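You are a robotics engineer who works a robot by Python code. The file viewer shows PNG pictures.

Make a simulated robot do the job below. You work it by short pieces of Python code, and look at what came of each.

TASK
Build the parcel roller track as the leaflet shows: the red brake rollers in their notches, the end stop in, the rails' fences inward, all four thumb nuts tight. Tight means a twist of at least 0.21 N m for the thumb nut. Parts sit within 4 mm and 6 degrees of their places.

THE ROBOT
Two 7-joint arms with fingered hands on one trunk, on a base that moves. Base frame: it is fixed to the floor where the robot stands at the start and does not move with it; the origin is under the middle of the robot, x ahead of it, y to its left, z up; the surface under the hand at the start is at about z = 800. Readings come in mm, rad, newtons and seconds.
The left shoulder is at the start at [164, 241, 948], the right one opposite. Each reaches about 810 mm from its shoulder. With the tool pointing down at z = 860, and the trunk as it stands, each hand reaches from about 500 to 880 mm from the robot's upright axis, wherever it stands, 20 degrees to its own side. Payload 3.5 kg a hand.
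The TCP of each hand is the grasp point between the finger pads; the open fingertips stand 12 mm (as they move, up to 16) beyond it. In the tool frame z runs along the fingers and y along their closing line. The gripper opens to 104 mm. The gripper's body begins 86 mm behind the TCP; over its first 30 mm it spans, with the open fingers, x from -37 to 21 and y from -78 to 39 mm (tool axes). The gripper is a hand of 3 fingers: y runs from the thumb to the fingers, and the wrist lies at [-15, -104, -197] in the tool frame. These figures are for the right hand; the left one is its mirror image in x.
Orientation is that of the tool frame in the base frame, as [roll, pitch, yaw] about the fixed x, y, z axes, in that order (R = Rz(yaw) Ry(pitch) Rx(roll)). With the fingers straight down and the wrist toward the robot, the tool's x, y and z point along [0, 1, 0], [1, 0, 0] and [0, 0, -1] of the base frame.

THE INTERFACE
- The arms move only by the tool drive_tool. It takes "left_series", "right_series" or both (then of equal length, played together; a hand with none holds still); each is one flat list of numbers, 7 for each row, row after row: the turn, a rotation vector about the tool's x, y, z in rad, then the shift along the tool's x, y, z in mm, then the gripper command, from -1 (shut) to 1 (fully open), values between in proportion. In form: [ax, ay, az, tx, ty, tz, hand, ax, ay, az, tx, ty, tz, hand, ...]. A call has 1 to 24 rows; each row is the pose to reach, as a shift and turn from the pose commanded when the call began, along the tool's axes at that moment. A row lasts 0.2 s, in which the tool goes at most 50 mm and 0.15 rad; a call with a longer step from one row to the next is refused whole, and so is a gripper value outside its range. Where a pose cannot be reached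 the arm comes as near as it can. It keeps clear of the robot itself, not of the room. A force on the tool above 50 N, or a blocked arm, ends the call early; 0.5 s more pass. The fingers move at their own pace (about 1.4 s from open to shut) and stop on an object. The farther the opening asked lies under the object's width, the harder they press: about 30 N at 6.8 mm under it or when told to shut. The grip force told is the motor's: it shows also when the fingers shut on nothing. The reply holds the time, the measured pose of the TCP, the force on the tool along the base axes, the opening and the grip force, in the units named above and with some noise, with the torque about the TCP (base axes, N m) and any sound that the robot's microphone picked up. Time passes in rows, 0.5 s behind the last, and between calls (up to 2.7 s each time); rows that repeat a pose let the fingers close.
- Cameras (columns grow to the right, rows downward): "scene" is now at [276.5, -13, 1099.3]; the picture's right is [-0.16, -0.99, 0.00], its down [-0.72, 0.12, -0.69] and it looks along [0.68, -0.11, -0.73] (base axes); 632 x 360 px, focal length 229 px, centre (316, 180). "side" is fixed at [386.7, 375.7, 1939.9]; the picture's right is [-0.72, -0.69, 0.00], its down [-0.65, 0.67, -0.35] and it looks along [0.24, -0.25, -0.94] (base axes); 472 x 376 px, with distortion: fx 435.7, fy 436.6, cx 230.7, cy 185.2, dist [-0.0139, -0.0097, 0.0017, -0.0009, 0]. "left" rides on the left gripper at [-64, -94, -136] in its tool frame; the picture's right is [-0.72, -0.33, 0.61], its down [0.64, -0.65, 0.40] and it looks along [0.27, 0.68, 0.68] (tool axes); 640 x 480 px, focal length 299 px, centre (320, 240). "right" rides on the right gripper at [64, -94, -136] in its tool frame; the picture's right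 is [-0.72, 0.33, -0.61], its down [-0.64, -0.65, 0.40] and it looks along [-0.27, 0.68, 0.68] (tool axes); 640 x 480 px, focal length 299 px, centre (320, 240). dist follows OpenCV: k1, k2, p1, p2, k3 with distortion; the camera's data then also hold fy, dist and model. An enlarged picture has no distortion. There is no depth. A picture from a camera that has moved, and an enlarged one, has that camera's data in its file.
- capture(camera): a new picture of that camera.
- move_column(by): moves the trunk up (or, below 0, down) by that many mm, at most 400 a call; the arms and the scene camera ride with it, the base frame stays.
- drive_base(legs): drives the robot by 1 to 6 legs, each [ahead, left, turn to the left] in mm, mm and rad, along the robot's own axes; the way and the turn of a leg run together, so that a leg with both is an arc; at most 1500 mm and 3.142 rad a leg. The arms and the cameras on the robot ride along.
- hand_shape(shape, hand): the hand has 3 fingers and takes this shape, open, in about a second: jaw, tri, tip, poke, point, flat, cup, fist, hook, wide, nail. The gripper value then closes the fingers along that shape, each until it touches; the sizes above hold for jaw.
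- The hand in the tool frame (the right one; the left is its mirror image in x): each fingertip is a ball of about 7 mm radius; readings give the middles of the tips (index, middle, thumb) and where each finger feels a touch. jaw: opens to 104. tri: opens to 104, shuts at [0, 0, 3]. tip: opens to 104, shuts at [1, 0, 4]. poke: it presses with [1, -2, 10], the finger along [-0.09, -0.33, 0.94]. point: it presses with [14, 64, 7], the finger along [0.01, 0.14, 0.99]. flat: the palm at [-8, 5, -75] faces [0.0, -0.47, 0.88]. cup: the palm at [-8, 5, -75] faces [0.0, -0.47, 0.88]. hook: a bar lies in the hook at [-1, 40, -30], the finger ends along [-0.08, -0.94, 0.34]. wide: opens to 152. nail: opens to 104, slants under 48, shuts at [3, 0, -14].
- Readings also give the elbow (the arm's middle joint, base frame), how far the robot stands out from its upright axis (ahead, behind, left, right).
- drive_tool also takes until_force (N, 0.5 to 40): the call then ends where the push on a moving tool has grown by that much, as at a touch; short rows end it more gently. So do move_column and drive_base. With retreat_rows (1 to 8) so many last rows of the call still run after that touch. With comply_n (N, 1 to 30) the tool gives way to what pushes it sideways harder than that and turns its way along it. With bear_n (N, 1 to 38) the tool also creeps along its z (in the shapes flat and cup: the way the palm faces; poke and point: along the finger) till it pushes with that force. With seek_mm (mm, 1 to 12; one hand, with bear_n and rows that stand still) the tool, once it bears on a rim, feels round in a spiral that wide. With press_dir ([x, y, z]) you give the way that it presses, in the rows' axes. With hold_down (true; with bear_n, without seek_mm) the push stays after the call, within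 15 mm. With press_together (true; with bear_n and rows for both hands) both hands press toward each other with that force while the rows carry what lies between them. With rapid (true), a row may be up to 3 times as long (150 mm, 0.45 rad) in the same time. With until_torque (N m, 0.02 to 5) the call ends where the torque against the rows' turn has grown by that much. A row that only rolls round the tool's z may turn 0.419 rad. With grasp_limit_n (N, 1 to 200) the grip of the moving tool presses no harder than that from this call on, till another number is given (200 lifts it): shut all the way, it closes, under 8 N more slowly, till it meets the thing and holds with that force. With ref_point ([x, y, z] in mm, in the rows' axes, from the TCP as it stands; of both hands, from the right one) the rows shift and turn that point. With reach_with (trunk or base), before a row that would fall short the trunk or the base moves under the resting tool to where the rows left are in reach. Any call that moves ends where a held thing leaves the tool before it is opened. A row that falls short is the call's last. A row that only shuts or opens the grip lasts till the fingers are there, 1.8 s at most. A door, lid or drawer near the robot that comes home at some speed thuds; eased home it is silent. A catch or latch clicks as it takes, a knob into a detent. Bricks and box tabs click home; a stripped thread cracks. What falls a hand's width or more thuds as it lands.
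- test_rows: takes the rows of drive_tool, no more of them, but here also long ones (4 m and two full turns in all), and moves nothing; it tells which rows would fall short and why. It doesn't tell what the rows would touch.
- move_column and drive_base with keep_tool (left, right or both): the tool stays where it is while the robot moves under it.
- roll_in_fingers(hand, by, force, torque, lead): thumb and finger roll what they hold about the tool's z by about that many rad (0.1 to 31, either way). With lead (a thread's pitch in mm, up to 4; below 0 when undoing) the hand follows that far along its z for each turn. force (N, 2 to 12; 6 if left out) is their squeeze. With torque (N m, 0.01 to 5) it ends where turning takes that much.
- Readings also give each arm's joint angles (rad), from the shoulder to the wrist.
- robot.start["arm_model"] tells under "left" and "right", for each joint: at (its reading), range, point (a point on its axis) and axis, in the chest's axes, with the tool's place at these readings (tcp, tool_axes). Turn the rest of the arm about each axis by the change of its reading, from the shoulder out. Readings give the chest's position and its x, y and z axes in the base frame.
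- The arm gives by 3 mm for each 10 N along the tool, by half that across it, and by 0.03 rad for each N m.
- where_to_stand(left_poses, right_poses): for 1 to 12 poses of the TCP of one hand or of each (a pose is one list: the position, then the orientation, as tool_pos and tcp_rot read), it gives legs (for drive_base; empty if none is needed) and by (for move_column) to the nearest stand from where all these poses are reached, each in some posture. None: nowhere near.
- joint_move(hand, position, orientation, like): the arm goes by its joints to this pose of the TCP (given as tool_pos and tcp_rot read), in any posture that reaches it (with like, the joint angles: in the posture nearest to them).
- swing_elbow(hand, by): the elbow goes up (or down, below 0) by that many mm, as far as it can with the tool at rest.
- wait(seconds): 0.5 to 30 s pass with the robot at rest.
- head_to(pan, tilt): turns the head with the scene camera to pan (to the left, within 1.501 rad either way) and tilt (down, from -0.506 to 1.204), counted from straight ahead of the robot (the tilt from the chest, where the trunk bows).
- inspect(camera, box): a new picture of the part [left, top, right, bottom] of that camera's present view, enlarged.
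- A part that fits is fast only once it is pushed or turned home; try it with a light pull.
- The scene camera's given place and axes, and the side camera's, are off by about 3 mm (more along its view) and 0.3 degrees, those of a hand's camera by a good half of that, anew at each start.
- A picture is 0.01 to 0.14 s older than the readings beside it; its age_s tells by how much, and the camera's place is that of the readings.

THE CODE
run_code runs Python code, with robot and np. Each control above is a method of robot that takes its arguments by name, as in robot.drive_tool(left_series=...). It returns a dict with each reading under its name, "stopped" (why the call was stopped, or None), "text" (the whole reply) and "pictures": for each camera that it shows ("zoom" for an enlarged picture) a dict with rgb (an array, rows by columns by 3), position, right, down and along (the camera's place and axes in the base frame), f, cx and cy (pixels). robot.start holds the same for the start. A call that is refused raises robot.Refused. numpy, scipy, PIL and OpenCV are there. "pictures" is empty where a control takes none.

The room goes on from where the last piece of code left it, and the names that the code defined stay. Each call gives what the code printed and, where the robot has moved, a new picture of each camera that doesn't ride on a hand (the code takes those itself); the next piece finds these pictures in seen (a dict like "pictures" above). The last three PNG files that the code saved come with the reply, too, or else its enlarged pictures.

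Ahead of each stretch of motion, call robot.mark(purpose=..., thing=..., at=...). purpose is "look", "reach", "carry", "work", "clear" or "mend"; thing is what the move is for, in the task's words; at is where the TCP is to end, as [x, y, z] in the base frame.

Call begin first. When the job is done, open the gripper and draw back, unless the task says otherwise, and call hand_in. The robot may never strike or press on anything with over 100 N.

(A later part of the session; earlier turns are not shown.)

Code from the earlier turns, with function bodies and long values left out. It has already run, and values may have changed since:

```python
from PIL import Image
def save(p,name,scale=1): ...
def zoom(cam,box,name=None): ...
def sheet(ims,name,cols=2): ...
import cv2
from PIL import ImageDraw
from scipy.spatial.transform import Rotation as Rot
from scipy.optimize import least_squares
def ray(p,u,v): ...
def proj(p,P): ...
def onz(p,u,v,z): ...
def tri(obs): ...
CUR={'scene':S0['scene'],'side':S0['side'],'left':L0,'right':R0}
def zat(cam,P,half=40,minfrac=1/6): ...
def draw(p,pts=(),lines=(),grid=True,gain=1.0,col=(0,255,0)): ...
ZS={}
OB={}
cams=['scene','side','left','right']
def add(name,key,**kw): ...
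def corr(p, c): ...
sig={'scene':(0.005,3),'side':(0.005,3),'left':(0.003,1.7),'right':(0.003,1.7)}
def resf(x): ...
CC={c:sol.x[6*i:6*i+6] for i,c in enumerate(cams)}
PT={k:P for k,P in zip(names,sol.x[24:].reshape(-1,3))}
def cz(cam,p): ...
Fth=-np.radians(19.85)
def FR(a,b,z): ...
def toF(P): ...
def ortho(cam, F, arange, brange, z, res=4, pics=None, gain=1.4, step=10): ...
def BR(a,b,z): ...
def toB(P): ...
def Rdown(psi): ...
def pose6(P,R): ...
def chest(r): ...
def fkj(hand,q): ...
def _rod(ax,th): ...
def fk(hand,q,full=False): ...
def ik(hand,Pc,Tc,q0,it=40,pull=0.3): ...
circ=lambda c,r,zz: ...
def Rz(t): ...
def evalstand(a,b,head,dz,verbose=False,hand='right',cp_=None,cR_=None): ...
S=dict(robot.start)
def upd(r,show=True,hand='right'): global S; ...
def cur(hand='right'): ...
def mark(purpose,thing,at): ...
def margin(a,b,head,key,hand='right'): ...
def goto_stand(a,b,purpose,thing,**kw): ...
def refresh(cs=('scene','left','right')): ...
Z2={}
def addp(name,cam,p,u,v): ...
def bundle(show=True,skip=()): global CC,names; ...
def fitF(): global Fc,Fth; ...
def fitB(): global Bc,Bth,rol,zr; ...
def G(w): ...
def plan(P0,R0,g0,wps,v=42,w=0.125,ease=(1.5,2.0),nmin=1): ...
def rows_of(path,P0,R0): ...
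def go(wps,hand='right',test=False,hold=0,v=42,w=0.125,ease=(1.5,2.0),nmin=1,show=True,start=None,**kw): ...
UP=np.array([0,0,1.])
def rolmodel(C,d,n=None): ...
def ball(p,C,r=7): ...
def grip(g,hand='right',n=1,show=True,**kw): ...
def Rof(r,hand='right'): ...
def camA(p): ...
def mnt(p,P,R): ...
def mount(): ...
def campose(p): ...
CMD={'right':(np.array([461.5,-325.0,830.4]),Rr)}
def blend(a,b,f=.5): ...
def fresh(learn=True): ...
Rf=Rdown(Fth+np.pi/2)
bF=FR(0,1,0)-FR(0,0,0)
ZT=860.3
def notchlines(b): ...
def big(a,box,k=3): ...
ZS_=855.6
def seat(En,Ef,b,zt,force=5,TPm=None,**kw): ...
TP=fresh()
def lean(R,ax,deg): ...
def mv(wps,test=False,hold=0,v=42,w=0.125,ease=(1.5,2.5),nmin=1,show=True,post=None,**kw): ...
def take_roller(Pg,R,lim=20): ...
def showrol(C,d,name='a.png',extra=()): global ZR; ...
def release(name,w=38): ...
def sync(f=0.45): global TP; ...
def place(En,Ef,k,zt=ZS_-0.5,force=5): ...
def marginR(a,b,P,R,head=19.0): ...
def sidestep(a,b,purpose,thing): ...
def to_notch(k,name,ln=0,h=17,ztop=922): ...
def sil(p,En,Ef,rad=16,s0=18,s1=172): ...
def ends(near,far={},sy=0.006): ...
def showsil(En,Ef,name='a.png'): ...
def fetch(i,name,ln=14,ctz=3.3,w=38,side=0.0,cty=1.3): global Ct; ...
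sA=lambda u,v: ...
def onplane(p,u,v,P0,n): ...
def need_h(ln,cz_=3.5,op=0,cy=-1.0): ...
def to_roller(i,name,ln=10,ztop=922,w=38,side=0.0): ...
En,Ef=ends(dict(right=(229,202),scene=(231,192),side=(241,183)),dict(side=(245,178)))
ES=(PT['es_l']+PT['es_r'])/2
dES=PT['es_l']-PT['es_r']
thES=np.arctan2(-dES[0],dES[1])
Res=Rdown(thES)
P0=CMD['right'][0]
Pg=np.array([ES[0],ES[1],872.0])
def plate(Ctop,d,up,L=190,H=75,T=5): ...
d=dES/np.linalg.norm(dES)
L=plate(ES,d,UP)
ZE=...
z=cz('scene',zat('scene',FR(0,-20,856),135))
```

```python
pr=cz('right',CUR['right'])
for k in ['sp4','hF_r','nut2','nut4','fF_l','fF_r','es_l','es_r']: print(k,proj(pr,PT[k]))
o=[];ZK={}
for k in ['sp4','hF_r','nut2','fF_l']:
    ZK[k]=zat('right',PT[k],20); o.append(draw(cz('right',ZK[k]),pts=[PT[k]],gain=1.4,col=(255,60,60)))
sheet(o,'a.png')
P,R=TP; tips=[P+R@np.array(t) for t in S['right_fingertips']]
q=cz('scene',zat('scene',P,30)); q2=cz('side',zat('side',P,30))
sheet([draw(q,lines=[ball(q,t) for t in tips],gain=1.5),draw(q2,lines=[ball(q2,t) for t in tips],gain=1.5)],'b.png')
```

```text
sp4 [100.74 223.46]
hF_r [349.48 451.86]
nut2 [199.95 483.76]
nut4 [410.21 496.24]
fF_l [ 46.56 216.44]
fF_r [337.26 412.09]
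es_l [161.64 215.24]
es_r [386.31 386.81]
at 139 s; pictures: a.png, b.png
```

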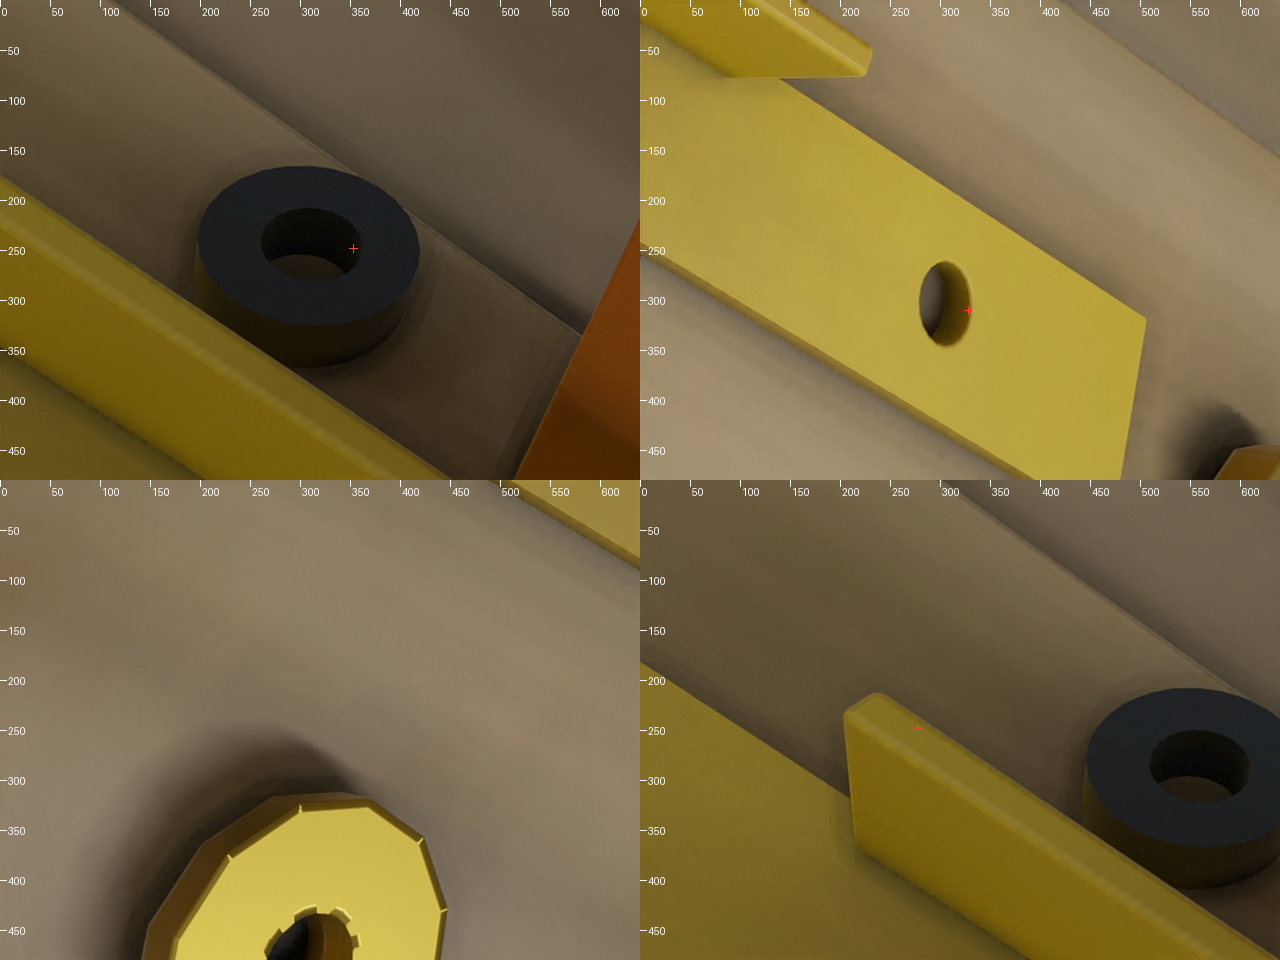

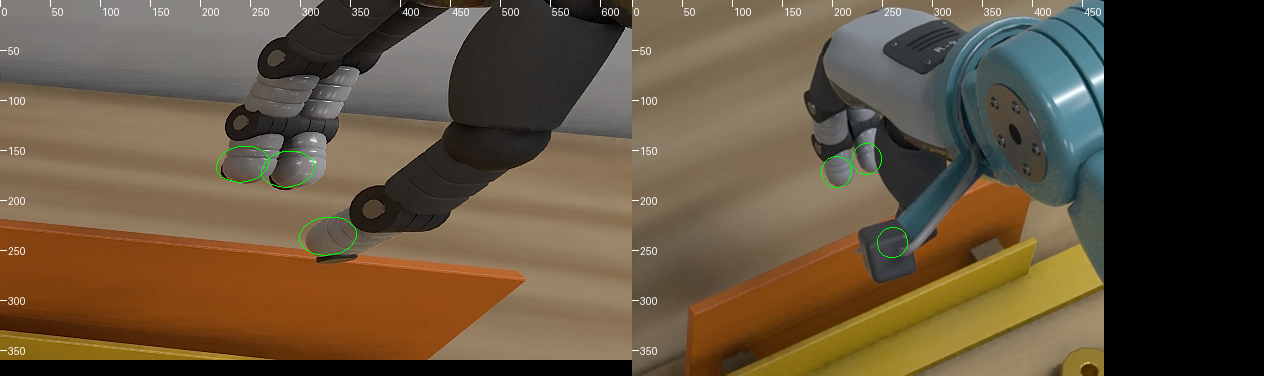

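```python
def shiftcam(p,x,p0):
    dR=Rot.from_rotvec(x[3:]).as_matrix(); q=dict(p)
    q['position']=p['position']+x[:3]
    for k in ('right','down','along'): q[k]=dR@p[k]
    return q
def locate(obs,st=2.0,sr=0.002,spx=0.25):
    """obs: (raw picture, u, v, world point). returns correction x of this capture"""
    def rf(x):
        r=[]
        for p,u,v,P in obs:
            q=shiftcam(cz('right',p),x,None); k=np.linalg.norm(P-q['position'])/q['f']
            r+=list((proj(q,P)-[u+.5,v+.5])*k/spx)
        return np.r_[r,x[:3]/st,x[3:]/sr]
    s=least_squares(rf,np.zeros(6),x_scale=[1,1,1,.001,.001,.001]); print('cam shift',s.x[:3],s.x[3:]*1000,'res mm',s.fun[:-6]*spx)
    p=obs[0][0]; P,R=campose(p); dR=Rot.from_rotvec(s.x[3:]).as_matrix()
    return s.x,(p['position']+s.x[:3]+dR@(P-p['position']),dR@R)
PT['sp4']=onz(cz('side',ZS[8,'side']),43,293.5,PT['sp1'][2]); print(PT['sp4'])
x,Tl=locate([(ZK['sp4'],311,244,PT['sp4']),(ZK['hF_r'],305.5,303.5,PT['hF_r']),(ZK['nut2'],308,471,PT['nut2']),(ZE['l'],343,178,PT['es_l'])],spx=.4)
print(Tl[0],TP[0],cur()[0])
print(toB(Tl[0]),toB(ES))
```

```text
[818.55 -99.21 820.84]
cam shift [-1.32 -4.17  1.91] [2.01 0.63 0.71] res mm [ 0.32  0.43 -0.62 -1.06 -0.09  1.42  0.58 -0.94]
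[ 776.31 -220.98  910.25] [ 775.99 -217.53  909.58] [ 776.4 -218.3  909.6]
[359.65  -5.21 910.25] [357.36  -2.19 884.04]
at 139 s; pictures: none, as the robot has not moved
```

```python
CMD['right']=blend(CMD['right'],Tl,0.7)
Pg=np.array([ES[0],ES[1],872.5])+Res@np.array([1.2,0,0])
r=mv([dict(P=Pg+22*UP,R=Res,g=G(24),r=6),dict(P=Pg,g=G(20))],v=14,ease=(1,1.5),post=-1,grasp_limit_n=25)
print(S['right_fingertips'],S.get('right_touch'))
sync()
ZE={'l':zat('right',PT['es_l']-25*UP,45),'f':zat('right',TP[0],25),'s':zat('side',ES,100),'c':zat('scene',ES-30*UP,70)}
sheet([draw(cz('right',ZE['l']),lines=L,gain=1.4),draw(cz('right',ZE['f']),lines=L,gain=1.4),draw(cz('side',ZE['s']),lines=L,gain=1.4),draw(cz('scene',ZE['c']),lines=L,gain=1.4)],'a.png')
```

```text
t 141.3 stop: None | pos [777.0, -213.1, 871.5] rot [3.136, 0.001, 1.229] F [1.7, -1.0, 0.2] T [0.0, -0.02, -0.01] w 0.6 gf 24.8
  n 5 err [ 1.46  3.16 -1.  ] mrad [-2.82 -4.93  1.72] elbow [408.7, -94.4, 1062.1] q [1.599, 1.504, -1.316, 1.257, 1.477, -0.941, 0.119]
[[6.9, 6.4, 3.6], [-10.3, 7.5, 3.9], [1.6, -9.2, 3.0]] [[7.3, 1.9, 3.8], [-9.6, 2.1, 4.3], [0.8, -3.9, 2.5]]
  reading [ 777.  -213.1  871.5] cam [ 777.06 -213.83  871.14] drot [ 0.79  1.18 -3.45]
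at 141 s; pictures: scene, side, a.png
```

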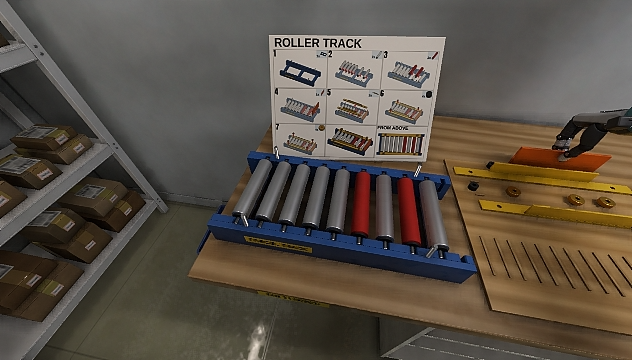

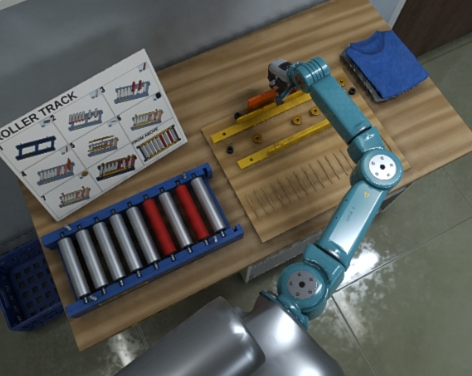

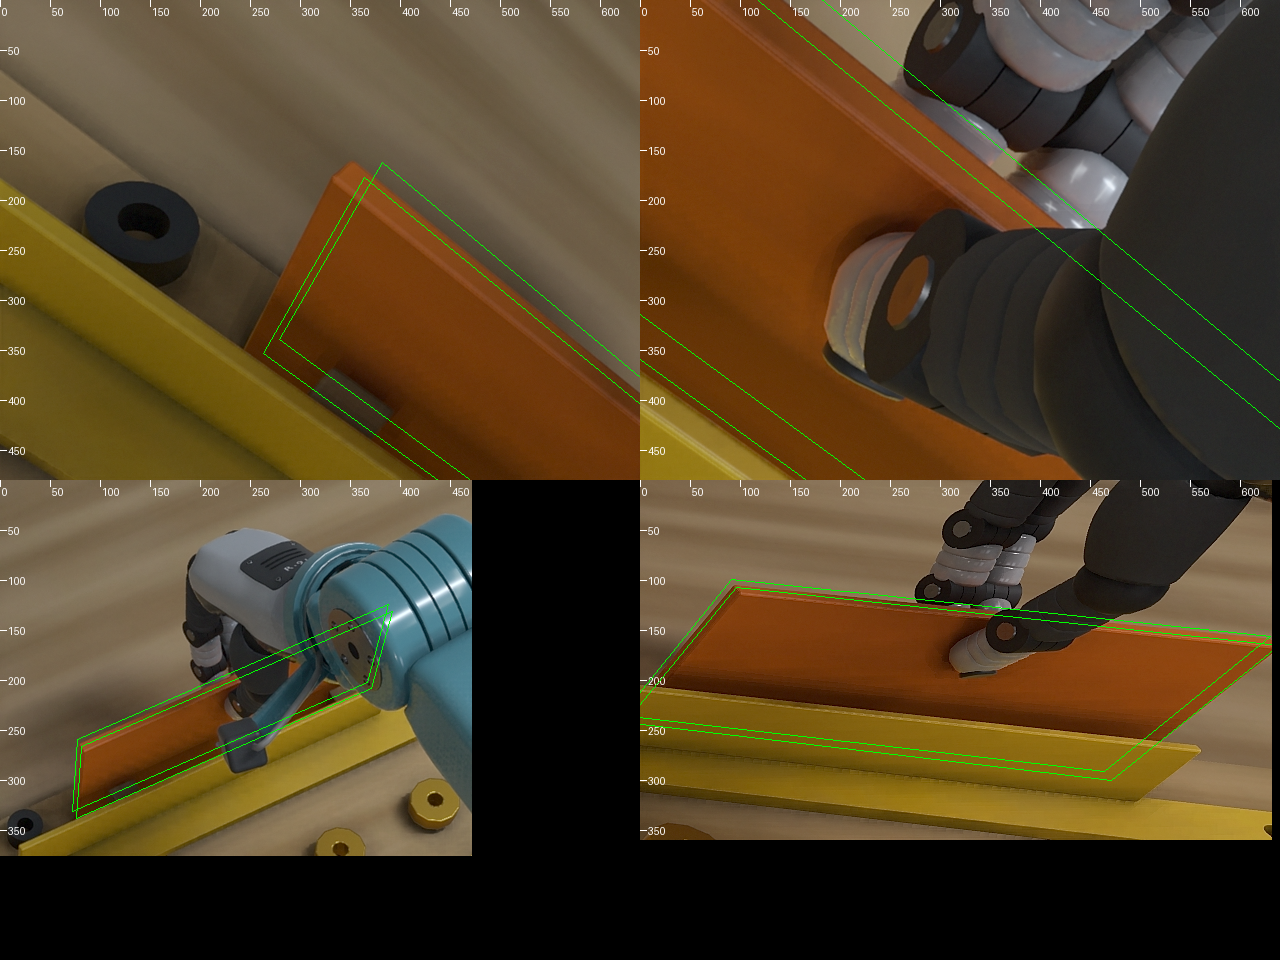

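```python
SB=-218.5
Et=np.array([-1.0,-1.0,-12.5])   # top middle of the plate in the tool
P0=CMD['right'][0]
tgt=FR(0,SB,ZT+12+75)-Rf@Et
mark('carry','end stop',FR(0,SB,893))
r=mv([dict(P=P0+95*UP,r=45,s=.6),dict(P=np.array([tgt[0],tgt[1],968])-25*bF,R=Rf,r=25),dict(P=tgt,s=.5)])
print(S['right_fingertips'],S.get('right_touch'))
sync(); refresh(('scene',))
def slotlines(b=SB,w=4.7):
    return [np.array([FR(s*83,b+w,ZT),FR(s*97,b+w,ZT),FR(s*97,b-w,ZT),FR(s*83,b-w,ZT)]) for s in (-1,1)]
P,R=TP; L=plate(P+R@Et,-R[:,0],-R[:,2])+slotlines()
ZE={}
ZE['rn']=cz('right',zat('right',FR(-92,SB,ZT+12),24)); ZE['sn']=cz('scene',zat('scene',FR(-92,SB,ZT+35),50)); ZE['sf']=cz('scene',zat('scene',FR(92,SB,ZT+35),30)); ZE['d']=cz('side',zat('side',FR(0,SB,ZT+35),120))
sheet([draw(ZE[k],lines=L,gain=1.5) for k in ZE],'a.png'); save(CUR['right'],'b.png')
```

```text
t 145.8 stop: None | pos [664.8, 132.9, 934.1] rot [3.139, -0.004, 2.8] F [0.2, 0.7, -1.1] T [0.02, 0.01, -0.01] w 0.0 gf 24.7
  n 20 err [-0.37  1.09 -0.7 ] mrad [3.79 2.89 4.79] elbow [403.2, -99.6, 1074.0] q [1.607, 1.531, -1.115, 2.107, 2.075, -1.255, -0.663]
[[6.9, 5.2, 3.9], [-10.4, 7.1, 4.2], [0.2, -8.3, 3.3]] [[6.1, 1.5, 4.4], [-10.6, 2.0, 3.4], [1.2, -4.0, 2.7]]
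  reading [664.8 132.9 934.1] cam [663.48 134.22 935.35] drot [-0.63  0.04  0.23]
at 146 s; pictures: scene, side, a.png, b.png
```

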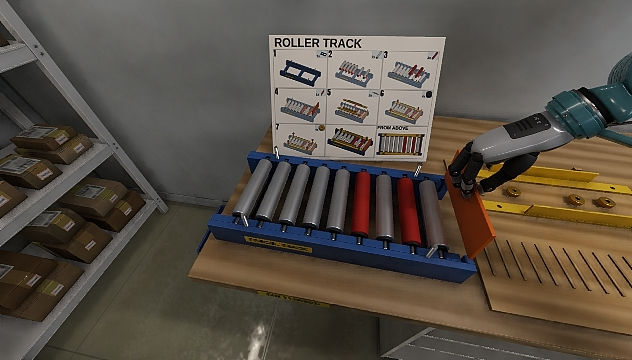

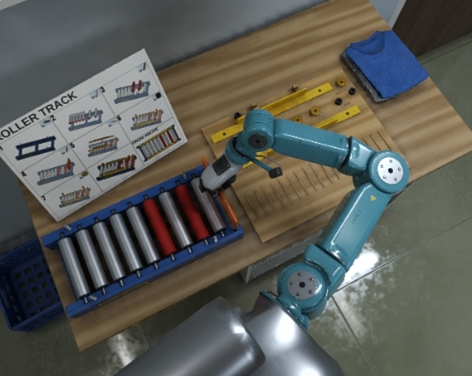

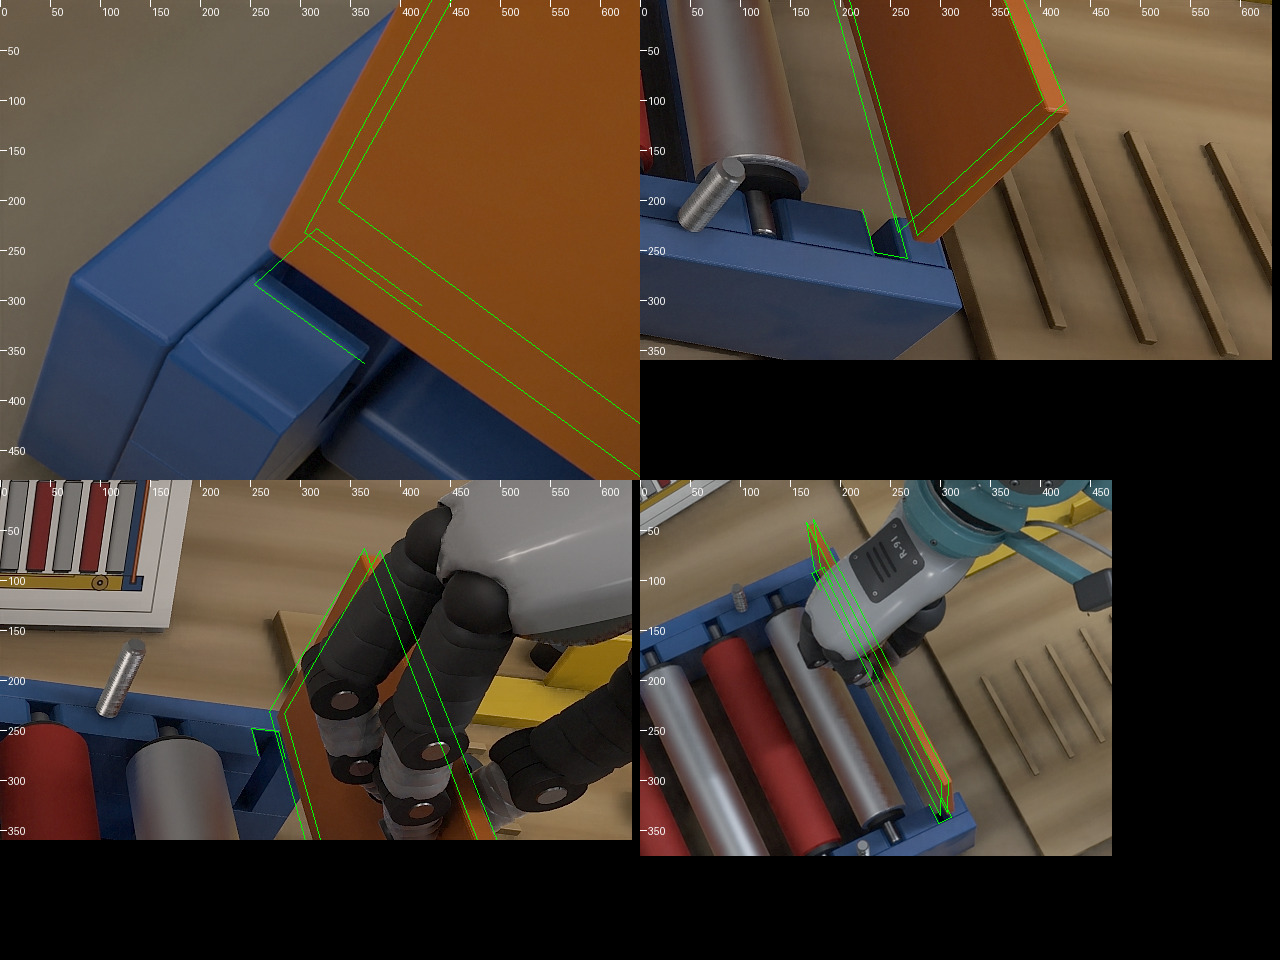

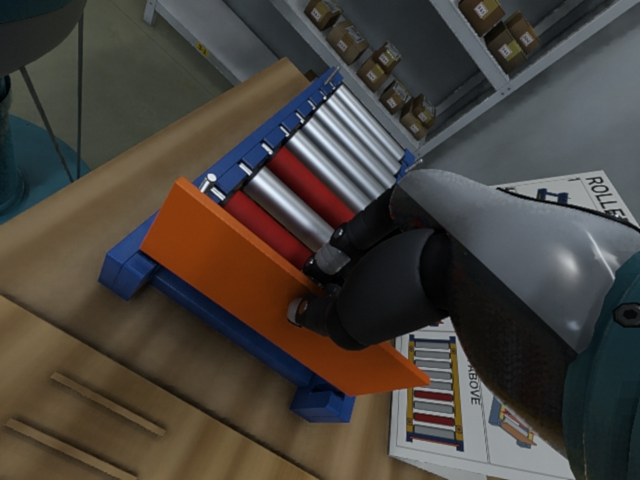

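```python
TL={}
def tiles(lst,name='a.png',cols=4,size=(340,260),gain=1.6,lines=()):
    """lst: (key,cam,P,px_per_mm)"""
    o=[]
    for key,c,P,ppm in lst:
        P=np.array(P,float); base=CUR[c]; dist=(P-base['position'])@base['along']
        p=cz(c,zat(c,P,size[1]/2/ppm*1.25)); k=ppm*dist/p['f']; u,v=proj(p,P)
        M=np.array([[k,0,size[0]/2-k*u+(k-1)/2],[0,k,size[1]/2-k*v+(k-1)/2]])
        q=dict(p); q['rgb']=cv2.warpAffine(np.asarray(p['rgb']),M,size,flags=cv2.INTER_CUBIC)
        q['f']=p['f']*k; q['cx']=(p['cx']-u)*k+size[0]/2; q['cy']=(p['cy']-v)*k+size[1]/2; q['cam']=c; q['P']=P
        TL[key,c]=q; im=Image.fromarray(draw(q,pts=[P],gain=gain,col=(255,40,40),lines=lines)); d=ImageDraw.Draw(im)
        d.text((size[0]-110,size[1]-14),'%s %s'%(key,c),fill=(255,255,0)); d.rectangle([0,0,size[0]-1,size[1]-1],outline=(0,0,0)); o.append(np.array(im))
    sheet(o,name,cols)
P,R=TP
def platept(sa,sb,top,C=None,Rp=None,L=190,H=75,T=5):
    C=P+R@Et if C is None else C; Rp=R if Rp is None else Rp
    return C+Rp@np.array([-sa*L/2,sb*T/2,0 if top else H])
FP={'ne_o':FR(-109,-234.7,ZT),'ne_i':FR(-83,-234.7,ZT),'fe_i':FR(83,-234.7,ZT),'fe_o':FR(109,-234.7,ZT),'stud_nr':PT['stud_nr'],'stud_fr':PT['stud_fr']}
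lst=[('nt','right',platept(-1,-1,1),8),('nb','right',platept(-1,-1,0),8),('ft','right',platept(1,-1,1),8),('fb','right',platept(1,-1,0),8),
 ('ne_o','right',FP['ne_o'],8),('stud_nr','right',FP['stud_nr'],8),('fe_i','right',FP['fe_i'],8),('fe_o','right',FP['fe_o'],8),
 ('nt','scene',platept(-1,-1,1),7),('nb','scene',platept(-1,-1,0),7),('ft','scene',platept(1,1,1),6),('fb','scene',platept(1,1,0),6),
 ('ne_o','scene',FP['ne_o'],7),('stud_nr','scene',FP['stud_nr'],7),('stud_fr','scene',FP['stud_fr'],6),('ft','side',platept(1,0,1),5),
 ('nt','side',platept(-1,0,1),5),('ne_o','side',FP['ne_o'],5)]
tiles(lst)
```

```text
at 146 s; pictures: a.png
```

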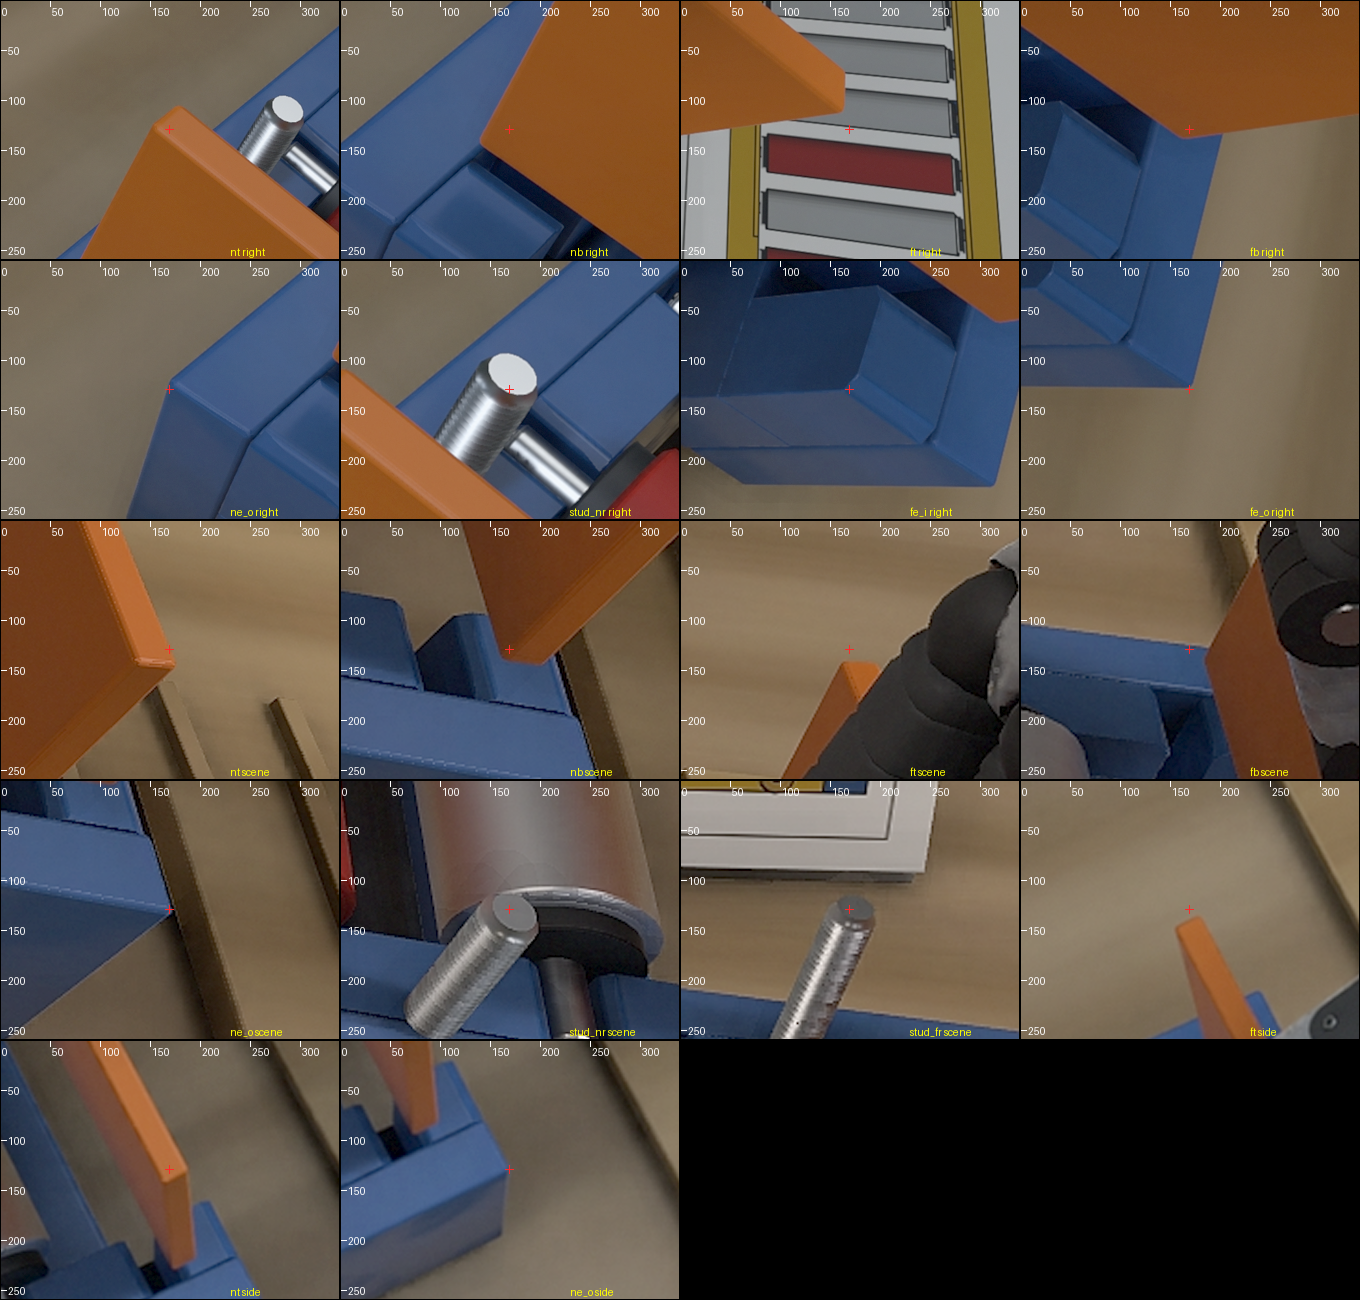

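```python
def relfit(model,x0,sx,obj,ref,spx=0.35,show=True):
    """model(x,label)->world point. obj: (tilekey,cam,u,v,label); ref: (tilekey,cam,u,v[,P])"""
    cs=sorted(set(o[1] for o in obj+ref)); n=len(x0)
    sg={'right':(2.0,.002),'left':(2.0,.002),'scene':(1.5,.002),'side':(1.0,.0005)}
    def rf(x):
        C={c:x[n+6*i:n+6*i+6] for i,c in enumerate(cs)}; r=[]
        for o in obj+ref:
            q=shiftcam(TL[o[0],o[1]],C[o[1]],None)
            P=model(x[:n],o[4]) if any(o is z for z in obj) else (o[4] if len(o)>4 else TL[o[0],o[1]]['P'])
            k=np.linalg.norm(P-q['position'])/q['f']
            r+=list((proj(q,P)-[o[2]+.5,o[3]+.5])*k/spx)
        r+=list((x[:n]-x0)/sx)
        for c in cs: r+=list(C[c][:3]/sg[c][0])+list(C[c][3:]/sg[c][1])
        return np.array(r)
    s=least_squares(rf,np.r_[x0,np.zeros(6*len(cs))],x_scale=np.r_[sx,np.tile([1,1,1,.001,.001,.001],len(cs))],loss='soft_l1')
    m=len(obj+ref); res=(s.fun[:2*m]*spx).reshape(-1,2)
    cov=np.linalg.inv(s.jac.T@s.jac)
    if show:
        print('res',{o[0]+o[1][:2]:np.round(r,1).tolist() for o,r in zip(obj+ref,res)})
        print('x',s.x[:n].round(4).tolist(),'sd',np.sqrt(np.diag(cov))[:n].round(4).tolist()); print({c:s.x[n+6*i:n+6*i+3].round(1).tolist() for i,c in enumerate(cs)})
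    return s.x[:n]
RF0=Rz(Fth)
def plateM(x,l):
    sa,sb,top=l; Rp=Rot.from_rotvec(x[3:6]).as_matrix()
    return FR(*(x[:3]+Rp@np.array([sa*x[6]/2,sb*x[8]/2,x[7] if top else 0])))
x0=np.array([0,SB,ZT+12,0,0,0,190,75,5.]); sx=np.array([5,5,5,.05,.05,.05,2,2,.5])
obj=[('nt','right',151,126,(-1,-1,1)),('nb','right',139,143,(-1,-1,0)),('ft','right',164,113,(1,-1,1)),('fb','right',163,139,(1,-1,0)),
('nt','scene',176,145,(-1,-1,1)),('nt','scene',138,140,(-1,1,1)),('nb','scene',201,145,(-1,-1,0)),('nb','scene',161,140,(-1,1,0)),('ft','scene',161,140,(1,1,1)),('fb','scene',184,140,(1,1,0)),
('ft','side',168,141,(1,0,1)),('nt','side',174,134,(-1,0,1)),('nt','side',183,226,(-1,0,0))]
ref=[('ne_o','right',171,121),('stud_nr','right',172,114),('fe_i','right',167,129),('fe_o','right',173,127),('ne_o','scene',174,132),('stud_nr','scene',174,129),('stud_fr','scene',173,132),('ne_o','side',167,129)]
xp=relfit(plateM,x0,sx,obj,ref)
```

```text
res {'ntri': [0.3, -0.1], 'nbri': [-0.1, -0.0], 'ftri': [-0.1, 0.1], 'fbri': [-0.1, -0.1], 'ntsc': [-0.2, 0.1], 'nbsc': [0.1, -0.1], 'ftsc': [0.4, 0.1], 'fbsc': [-0.2, -0.1], 'ftsi': [-0.4, -0.1], 'ntsi': [-0.0, -0.4], 'ne_ori': [-0.4, -0.0], 'stud_nrri': [-0.0, 0.8], 'fe_iri': [0.8, -0.3], 'fe_ori': [0.0, 0.1], 'ne_osc': [0.0, -0.2], 'stud_nrsc': [-0.1, 0.3], 'stud_frsc': [-0.1, -0.1], 'ne_osi': [0.2, 0.2]}
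x [-1.6825, -220.7504, 871.2425, -0.0396, -0.0037, 0.0134, 189.7996, 74.5882, 5.1972] sd [0.241, 0.1926, 0.3673, 0.0028, 0.0022, 0.0015, 0.3961, 0.3142, 0.2302]
{'right': [0.6, -0.3, -1.3], 'scene': [-0.2, 0.4, -0.1], 'side': [-0.2, -0.1, 0.4]}
at 146 s; pictures: none, as the robot has not moved
```

```python
def correct(xp,target):
    """object pose in F (pos, rotvec) -> TCP pose that puts it at target (F coords), upright"""
    P,R=CMD['right']; dR=RF0@Rot.from_rotvec(xp[3:6]).as_matrix().T@RF0.T
    return FR(*target)+dR@(P-FR(*xp[:3])),dR@R
P1,R1=correct(xp,[0,-218.3,ZT+4])
mark('carry','end stop',P1-34*UP)
r=mv([dict(P=P1,R=R1,r=1.5),dict(P=P1-38*UP)],v=5,w=0.025,ease=(.5,1),until_force=6)
sync(); refresh(('scene',))
print('bottom now at',ZT+4-(P1[2]-TP[0][2]))
P,R=TP
ZE['rn']=cz('right',zat('right',FR(-92,SB,ZT+5),24)); ZE['rf']=cz('right',zat('right',FR(92,SB,ZT),30)); ZE['sn']=cz('scene',zat('scene',FR(-92,SB,ZT+15),40)); ZE['sf']=cz('scene',zat('scene',FR(92,SB,ZT),30))
sheet([draw(ZE[k],gain=1.6) for k in ['rn','rf','sn','sf']],'a.png')
```

```text
t 148.5 stop: stopped in row 10 (right hand): the force on the tool changed by as much as was asked; the commanded pose now lies on the row's line, as far along as the tool got | pos [664.2, 133.0, 893.9] rot [3.108, -0.003, 2.788] F [-0.6, 0.8, 0.5] T [0.01, -0.03, 0.03] w 0.0 gf 24.7
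  n 10 err [-2.32  1.13  3.97] mrad [-7.51 -0.04  3.9 ] elbow [392.2, -100.9, 1070.9] q [1.508, 1.571, -1.18, 2.124, 2.056, -1.105, -0.756]
  >> stopped in row 10 (right hand): the force on the tool changed by as much as was asked; the commanded pose now lies on the row's line, as far along as the tool got
  reading [664.2 133.  893.9] cam [664.53 133.45 893.28] drot [-0.13  1.53 -0.33]
bottom now at 830.1356309794596
at 149 s; pictures: scene, side, a.png
```

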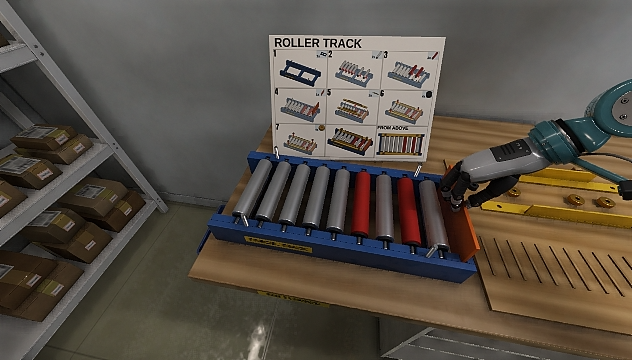

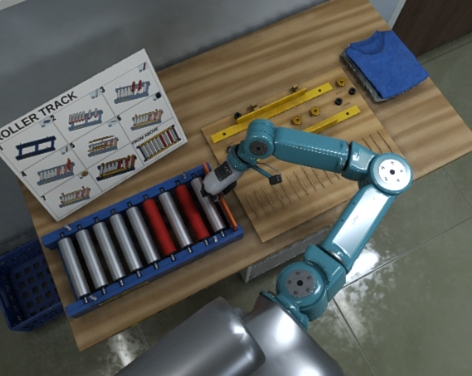

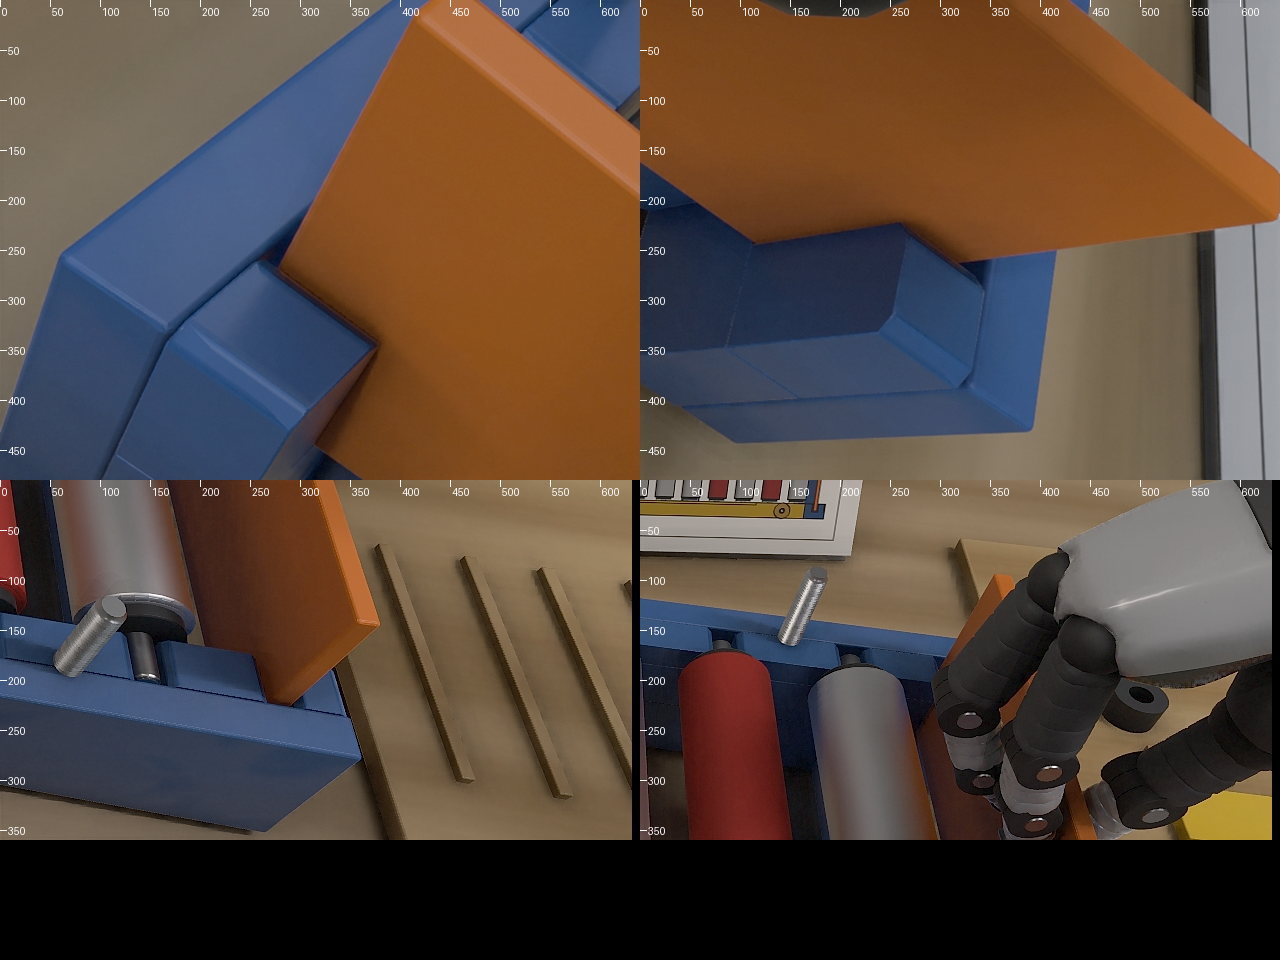

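```python
def uncz(q,cam):
    # undo the mount correction of a tile
    c=CC[cam]; B=camA(q); A=B@Rot.from_rotvec(c[:3]).as_matrix().T
    p=dict(q); p['right'],p['down'],p['along']=A.T; p['position']=q['position']-A@c[3:]; return p
addp('sp4','right',ZK['sp4'],311,244); addp('hF_r','right',ZK['hF_r'],305.5,303.5); addp('nut2','right',ZK['nut2'],308,471)
addp('fF_l','right',ZK['fF_l'],221,222)
for k,c,u,v in [('stud_nr','right',172,114),('stud_nr','scene',174,129),('stud_fr','scene',173,132),('ne_o','right',171,121),('ne_o','scene',174,132),('ne_o','side',167,129)]:
    addp(k,c,uncz(TL[k,c],c),u,v)
addp('fc_fr','right',uncz(TL['fe_o','right'],'right'),173,127)
PT['ne_o']=FP['ne_o']
for k,u,v in [('stud_nr',313,185),('stud_fr',309,187.5),('stud_nl',319.5,186.5),('stud_fl',317,183.5)]: addp(k,'scene',Z2[k,'scene'],u,v)
def pid(c,p): return (c,)+tuple(np.round(p['position'],0).astype(int).tolist())
def bundle2(show=True,skip=()):
    global CC,PC
    names=[k for k,o in OB.items() if k not in skip and len(o)>1 and np.ptp([x[1]['position'] for x in o],axis=0).max()>50]
    pics=sorted({pid(c,p) for k in names for c,p,u,v in OB[k] if c!='side'})
    X0=np.array([PT[k] for k in names]); n0=24+6*len(pics)
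    obs=[(i,cams.index(c),pics.index(pid(c,p)) if c!='side' else -1,p,u,v) for i,k in enumerate(names) for c,p,u,v in OB[k]]
    A=np.array([camA(o[3]) for o in obs]); O=np.array([o[3]['position'] for o in obs]); f=np.array([o[3]['f'] for o in obs]); c0=np.array([[o[3]['cx'],o[3]['cy']] for o in obs]); uv=np.array([[o[4]+.5,o[5]+.5] for o in obs])
    ii=np.array([o[0] for o in obs]); ci=np.array([o[1] for o in obs]); pi=np.array([o[2] for o in obs])
    sp=np.maximum(0.8,0.2*f/np.linalg.norm(X0[ii]-O,axis=1))
    def rep(x):
        C=x[:24].reshape(4,6); Q=np.vstack([x[24:n0].reshape(-1,6),np.zeros(6)]); X=x[n0:].reshape(-1,3)
        B=Rot.from_rotvec(Q[pi,3:]).as_matrix()@A@Rot.from_rotvec(C[ci,:3]).as_matrix(); o=O+np.einsum('nij,nj->ni',A,C[ci,3:])+Q[pi,:3]
        d=np.einsum('nji,nj->ni',B,X[ii]-o); return c0+f[:,None]*d[:,:2]/d[:,2:]-uv
    def resf(x):
        C=x[:24].reshape(4,6); Q=x[24:n0].reshape(-1,6); X=x[n0:].reshape(-1,3); r=[(rep(x)/sp[:,None]).ravel()]
        for i,c in enumerate(cams): r+=[C[i,:3]/sig[c][0],C[i,3:]/(sig[c][1]*np.array([1,1,1.5]))]
        r+=[(Q[:,:3]/0.8).ravel(),(Q[:,3:]/0.0015).ravel()]
        for grp in (['stud_nr','stud_fr','stud_fl','stud_nl'],['nut1','nut2','nut3','nut4'],['sp1','sp2','sp3','sp4'],['hF_l','hF_r','hN_l','hN_r'],['ax1','ax2','ax3','ax5','ax6','ax7','ax8'],['fc_fr','ne_o']):
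            z=np.array([X[names.index(g),2] for g in grp if g in names]); r.append((z-z.mean())/0.15)
        return np.concatenate(r)
    x0=np.r_[np.concatenate([CC[c] for c in cams]),np.zeros(6*len(pics)),X0.ravel()]
    sol=least_squares(resf,x0,x_scale=np.r_[np.tile([.003]*3+[2]*3,4),np.tile([1]*3+[.001]*3,len(pics)),np.ones(X0.size)],loss='soft_l1',f_scale=2,max_nfev=40)
    cov=np.linalg.inv(sol.jac.T@sol.jac); sdv=np.sqrt(np.diag(cov))
    newC={c:sol.x[6*i:6*i+6] for i,c in enumerate(cams)}
    for i,c in enumerate(cams): print(c,np.degrees(newC[c][:3]),newC[c][3:],'sd',sdv[6*i+3:6*i+6])
    for p,q in zip(pics,sol.x[24:n0].reshape(-1,6)): print(p,q[:3],q[3:]*1000)
    e=np.linalg.norm(rep(sol.x),axis=1); newP={}
    for i,(k,P) in enumerate(zip(names,sol.x[n0:].reshape(-1,3))):
        newP[k]=P
        if show: print(k,P,'d',P-PT[k],e[ii==i].round(1))
    return newC,newP
nC,nP=bundle2()
```

```text
scene [ 0.18  0.15 -0.13] [-2.48 -1.43 -2.47] sd [0.87 1.18 1.29]
side [ 0.27 -0.19  0.  ] [ 0.53  1.2  -0.29] sd [1.69 1.8  1.86]
left [-0.08  0.01  0.15] [ 1.96 -1.6   1.83] sd [1.19 1.1  1.32]
right [ 0.15 -0.2   0.01] [-0.   -0.1  -1.72] sd [0.97 0.79 1.2 ]
('left', 353, 160, 1249) [ 0.63 -0.15 -0.17] [ 0.95 -0.22  0.4 ]
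('left', 522, 425, 1358) [-0.39 -0.28 -0.05] [-0.41  0.68 -0.62]
('right', 357, -76, 1182) [ 0.34  0.84 -0.54] [ 0.71 -0.8   0.63]
('right', 370, -391, 1009) [-0.08 -0.41  0.45] [-0.28 -0.96 -0.9 ]
('right', 526, 188, 1292) [-0.43  1.09  0.09] [0.95 0.65 0.31]
('right', 572, 66, 1071) [ 0.45 -0.04 -1.2 ] [-0.37  0.11  0.1 ]
('right', 583, 94, 1018) [-0.08  0.25  0.24] [0.21 0.02 0.05]
('right', 711, -126, 1045) [-0.36 -1.89  0.96] [0.03 0.01 0.43]
('scene', 276, -13, 1099) [ 0.02 -0.08  0.87] [0.06 1.35 0.23]
('scene', 380, 251, 1216) [ 0.06  0.   -0.09] [-0.2  -0.33  0.5 ]
('scene', 457, 430, 1222) [ 0.06  0.3  -0.1 ] [-0.37  0.24 -0.39]
('scene', 457, 430, 1224) [-0.1  -0.06 -0.47] [ 0.17 -1.51 -0.35]
stud_nr [596.01 218.32 894.24] d [0.89 1.17 0.55] [0.7 1.  1.  0.8 1.9 0.2 1.4 2.2 0.7]
stud_fr [776.29 153.24 894.09] d [0.47 1.21 0.45] [2.3 0.6 0.7 0.9 0.8 0.1 0.5 0.7 0.7 1.1]
stud_fl [884.86 455.8  894.12] d [0.87 1.27 0.41] [0.5 2.3 1.1 1.7 1.2 0.4]
stud_nl [705.31 521.37 894.2 ] d [0.42 0.84 0.5 ] [0.8 0.7 0.3]
sp1 [760.44  -3.16 820.63] d [ 1.37  1.45 -0.2 ] [0.7 0.7 0.2 0.6 0.9 0.2]
nut1 [727.89 -82.22 822.72] d [ 1.89  1.21 -0.52] [0.2 1.1 0.1 1.  0.3 0.3]
hF_l [807.68 -28.15 814.61] d [ 1.29  1.56 -0.16] [0.5 0.4 0.2 0.3 0.3]
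hN_l [696.45 -23.41 814.65] d [ 1.57  1.29 -0.18] [0.3 0.2 0.5 0.3 0.3]
sp4 [820.16 -98.22 820.52] d [ 1.61  0.99 -0.32] [0.4 0.3 0.5]
nut2 [ 684.4  -206.83  822.51] d [ 2.52  0.72 -0.75] [0.8 1.3 0.6 1.  1.1 3.5]
nut3 [ 666.39 -266.75  822.67] d [ 2.08  0.86 -0.56] [0.4 0.3 0.5 0.1 0.4]
nut4 [ 673.94 -398.86  822.66] d [ 2.26  0.53 -0.55] [0.4 0.6 0.2 0.1]
sp2 [ 637.84 -342.84  820.5 ] d [ 2.01  0.67 -0.33] [0.3 0.3 0.5 0.5]
sp3 [ 631.05 -399.83  820.47] d [ 1.88  0.52 -0.29] [0.6 0.1 0.5]
hF_r [ 702.68 -333.55  814.62] d [ 1.67  0.81 -0.17] [1.  0.6 1.  0.8 1.4]
hN_r [ 593.33 -329.    814.56] d [ 1.95  0.71 -0.25] [0.5 0.2 0.6]
ax1 [506.06  95.04 824.53] d [ 1.44  0.9  -0.31] [1.3 0.4 1.2 0.2]
ax2 [489.48  46.62 824.53] d [ 1.55  0.97 -0.33] [0.5 1.  0.9 0.8]
ax3 [472.92  -1.4  824.53] d [ 1.72  1.29 -0.3 ] [0.9 1.1]
ax5 [439.47 -97.83 824.61] d [ 1.61  0.59 -0.27] [0.5 0.8 0.8]
ax6 [ 422.72 -146.53  824.58] d [ 1.75  0.56 -0.28] [0.8 0.8 0.2]
ax7 [ 406.22 -195.02  824.65] d [ 1.4   0.53 -0.2 ] [1.1 0.4 2.5 1.5]
ax8 [ 389.77 -243.25  824.65] d [ 1.35  0.44 -0.22] [0.4 1.2 0.5]
ax9 [ 373.07 -291.91  824.63] d [ 1.57  0.14 -0.23] [0.5 0.3]
bc1 [512.72 128.82 807.94] d [ 1.46  1.14 -0.34] [2.  0.5 1.2]
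es_l [ 808.2  -127.05  883.63] d [ 1.31  1.56 -0.07] [0.3 1.1 1.1 0.9]
es_r [ 745.31 -305.33  884.06] d [ 1.93  0.84 -0.3 ] [0. 0.]
fF_l [803.15 -76.37 844.35] d [1.03 1.71 0.26] [0.8 1.5 0.2 0.8 0.7]
fF_r [ 728.58 -292.72  844.79] d [ 2.01  0.89 -0.46] [0.5 0.5]
fN_l [671.09 -63.98 844.63] d [ 1.36  1.25 -0.04] [0.2 1.7 1.2 0.7]
fN_r [ 596.9  -280.45  845.45] d [ 1.82  0.73 -0.29] [0.4 0.6]
fc_fr [763.51  79.53 860.25] d [ 1.44  1.37 -0.08] [0.5 0.8 0.4 0.9 0.5]
ne_o [559.01 153.37 860.25] d [ 1.26  1.07 -0.05] [0.6 1.2 1.4]
at 149 s; pictures: none, as the robot has not moved
```

```python
CC=nC; PT.update(nP); fitF(); fitB()
aF=FR(1,0,0)-FR(0,0,0); bF=FR(0,1,0)-FR(0,0,0); aB=BR(1,0,0)-BR(0,0,0); bB=BR(0,1,0)-BR(0,0,0)
Rf=Rdown(Fth+np.pi/2); ZST=894.15
for k in ['stud_nr','stud_fr','stud_nl','stud_fl','ne_o','fc_fr']: print(k,toF(PT[k]))
def railframe(l,r):
    c=(PT[l]+PT[r])/2; d=PT[l]-PT[r]; th=np.arctan2(-d[0],d[1]); return c,th
cN,thN=railframe('hN_l','hN_r'); cF,thF=railframe('hF_l','hF_r')
for c,th,ks in [(cN,thN,['fN_l','fN_r','hN_l']),(cF,thF,['fF_l','fF_r','hF_l'])]:
    print(np.degrees(th),[ (Rz(-th)@(PT[k]-c)).round(1).tolist() for k in ks])
release('end stop',26)
RN=Rdown(thN); PgN=cN+Rz(thN)@np.array([-11.5,0,0]); PgN[2]=837; PgN=PgN+RN@np.array([1.0,0.8,0])
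P0=CMD['right'][0]
mark('reach','rail',PgN)
r=mv([dict(P=[P0[0],P0[1],945],r=18,s=.7),dict(P=np.array([PgN[0],PgN[1],925]),R=RN,r=40),dict(P=PgN+34*UP,s=.6)])
sync(); refresh(('scene',)); save(CUR['right'],'b.png')
def railpt(c,R,side,lab):
    # c: middle between the holes on the top face; side=-1: fence at the near edge
    a,b,z=lab; return c+R@np.array([a*side,b,z])
lst=[('hl','right',PT['hN_l'],8),('hr','right',PT['hN_r'],8),('fl','right',PT['fN_l'],8),('fr','right',PT['fN_r'],8),('nut1','right',PT['nut1'],8),('sp1','right',PT['sp1'],8),('nut2','right',PT['nut2'],8),('es','scene',FR(0,-218,880),2.2)]
tiles(lst)
```

```text
F [740.62 337.18] -19.83032148295389 321.8019933160289 191.40737707681362 19.78602472832133 19.956396861523487
B [439.49 -98.11] -19.004131017123015 [[   0.05    0.14    0.12   -0.37   -0.11   -0.08    0.1     0.25   -0.1 ]
 [ 204.29  153.12  102.32   51.32    0.25  -51.25 -102.47 -153.42 -204.17]
 [ 824.53  824.53  824.53  824.58  824.61  824.58  824.65  824.65  824.58]]
stud_nr [ -95.71 -160.87  894.24]
stud_fr [  95.96 -160.93  894.09]
stud_nl [-95.7  161.29 894.2 ]
stud_fl [ 95.45 160.51 894.12]
ne_o [-108.48 -234.52  860.25]
fc_fr [ 108.94 -234.61  860.25]
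-18.645303997792936 [[-11.1, 114.7, 30.0], [-12.1, -114.1, 30.8], [0.0, 161.3, 0.0]]
-18.97400589943157 [[11.4, 114.4, 29.7], [11.2, -114.4, 30.2], [-0.0, 161.5, -0.0]]
t 149.9 stop: None | pos [664.3, 132.9, 893.1] rot [3.108, -0.005, 2.788] F [1.1, -0.9, 0.6] T [-0.02, 0.01, 0.0] w 26.2 gf 0.1
  tips [[5.8, 20.7, 4.5], [-10.4, 19.5, 4.1], [-0.8, -20.4, 3.0]]
t 154.0 stop: None | pos [634.9, -172.2, 868.4] rot [3.141, -0.009, 1.245] F [0.6, -0.7, -0.1] T [-0.03, 0.02, -0.01] w 26.2 gf 0.1
  n 18 err [-0.17 -0.36 -2.6 ] mrad [ 8.34 -3.44 -0.38] elbow [266.7, -82.9, 1123.2] q [1.36, 2.035, -1.318, 1.852, 1.593, -0.71, 0.225]
  reading [ 634.9 -172.2  868.4] cam [ 636.11 -172.43  870.03] drot [-0.86  1.76  1.22]
at 154 s; pictures: scene, side, b.png, a.png
```

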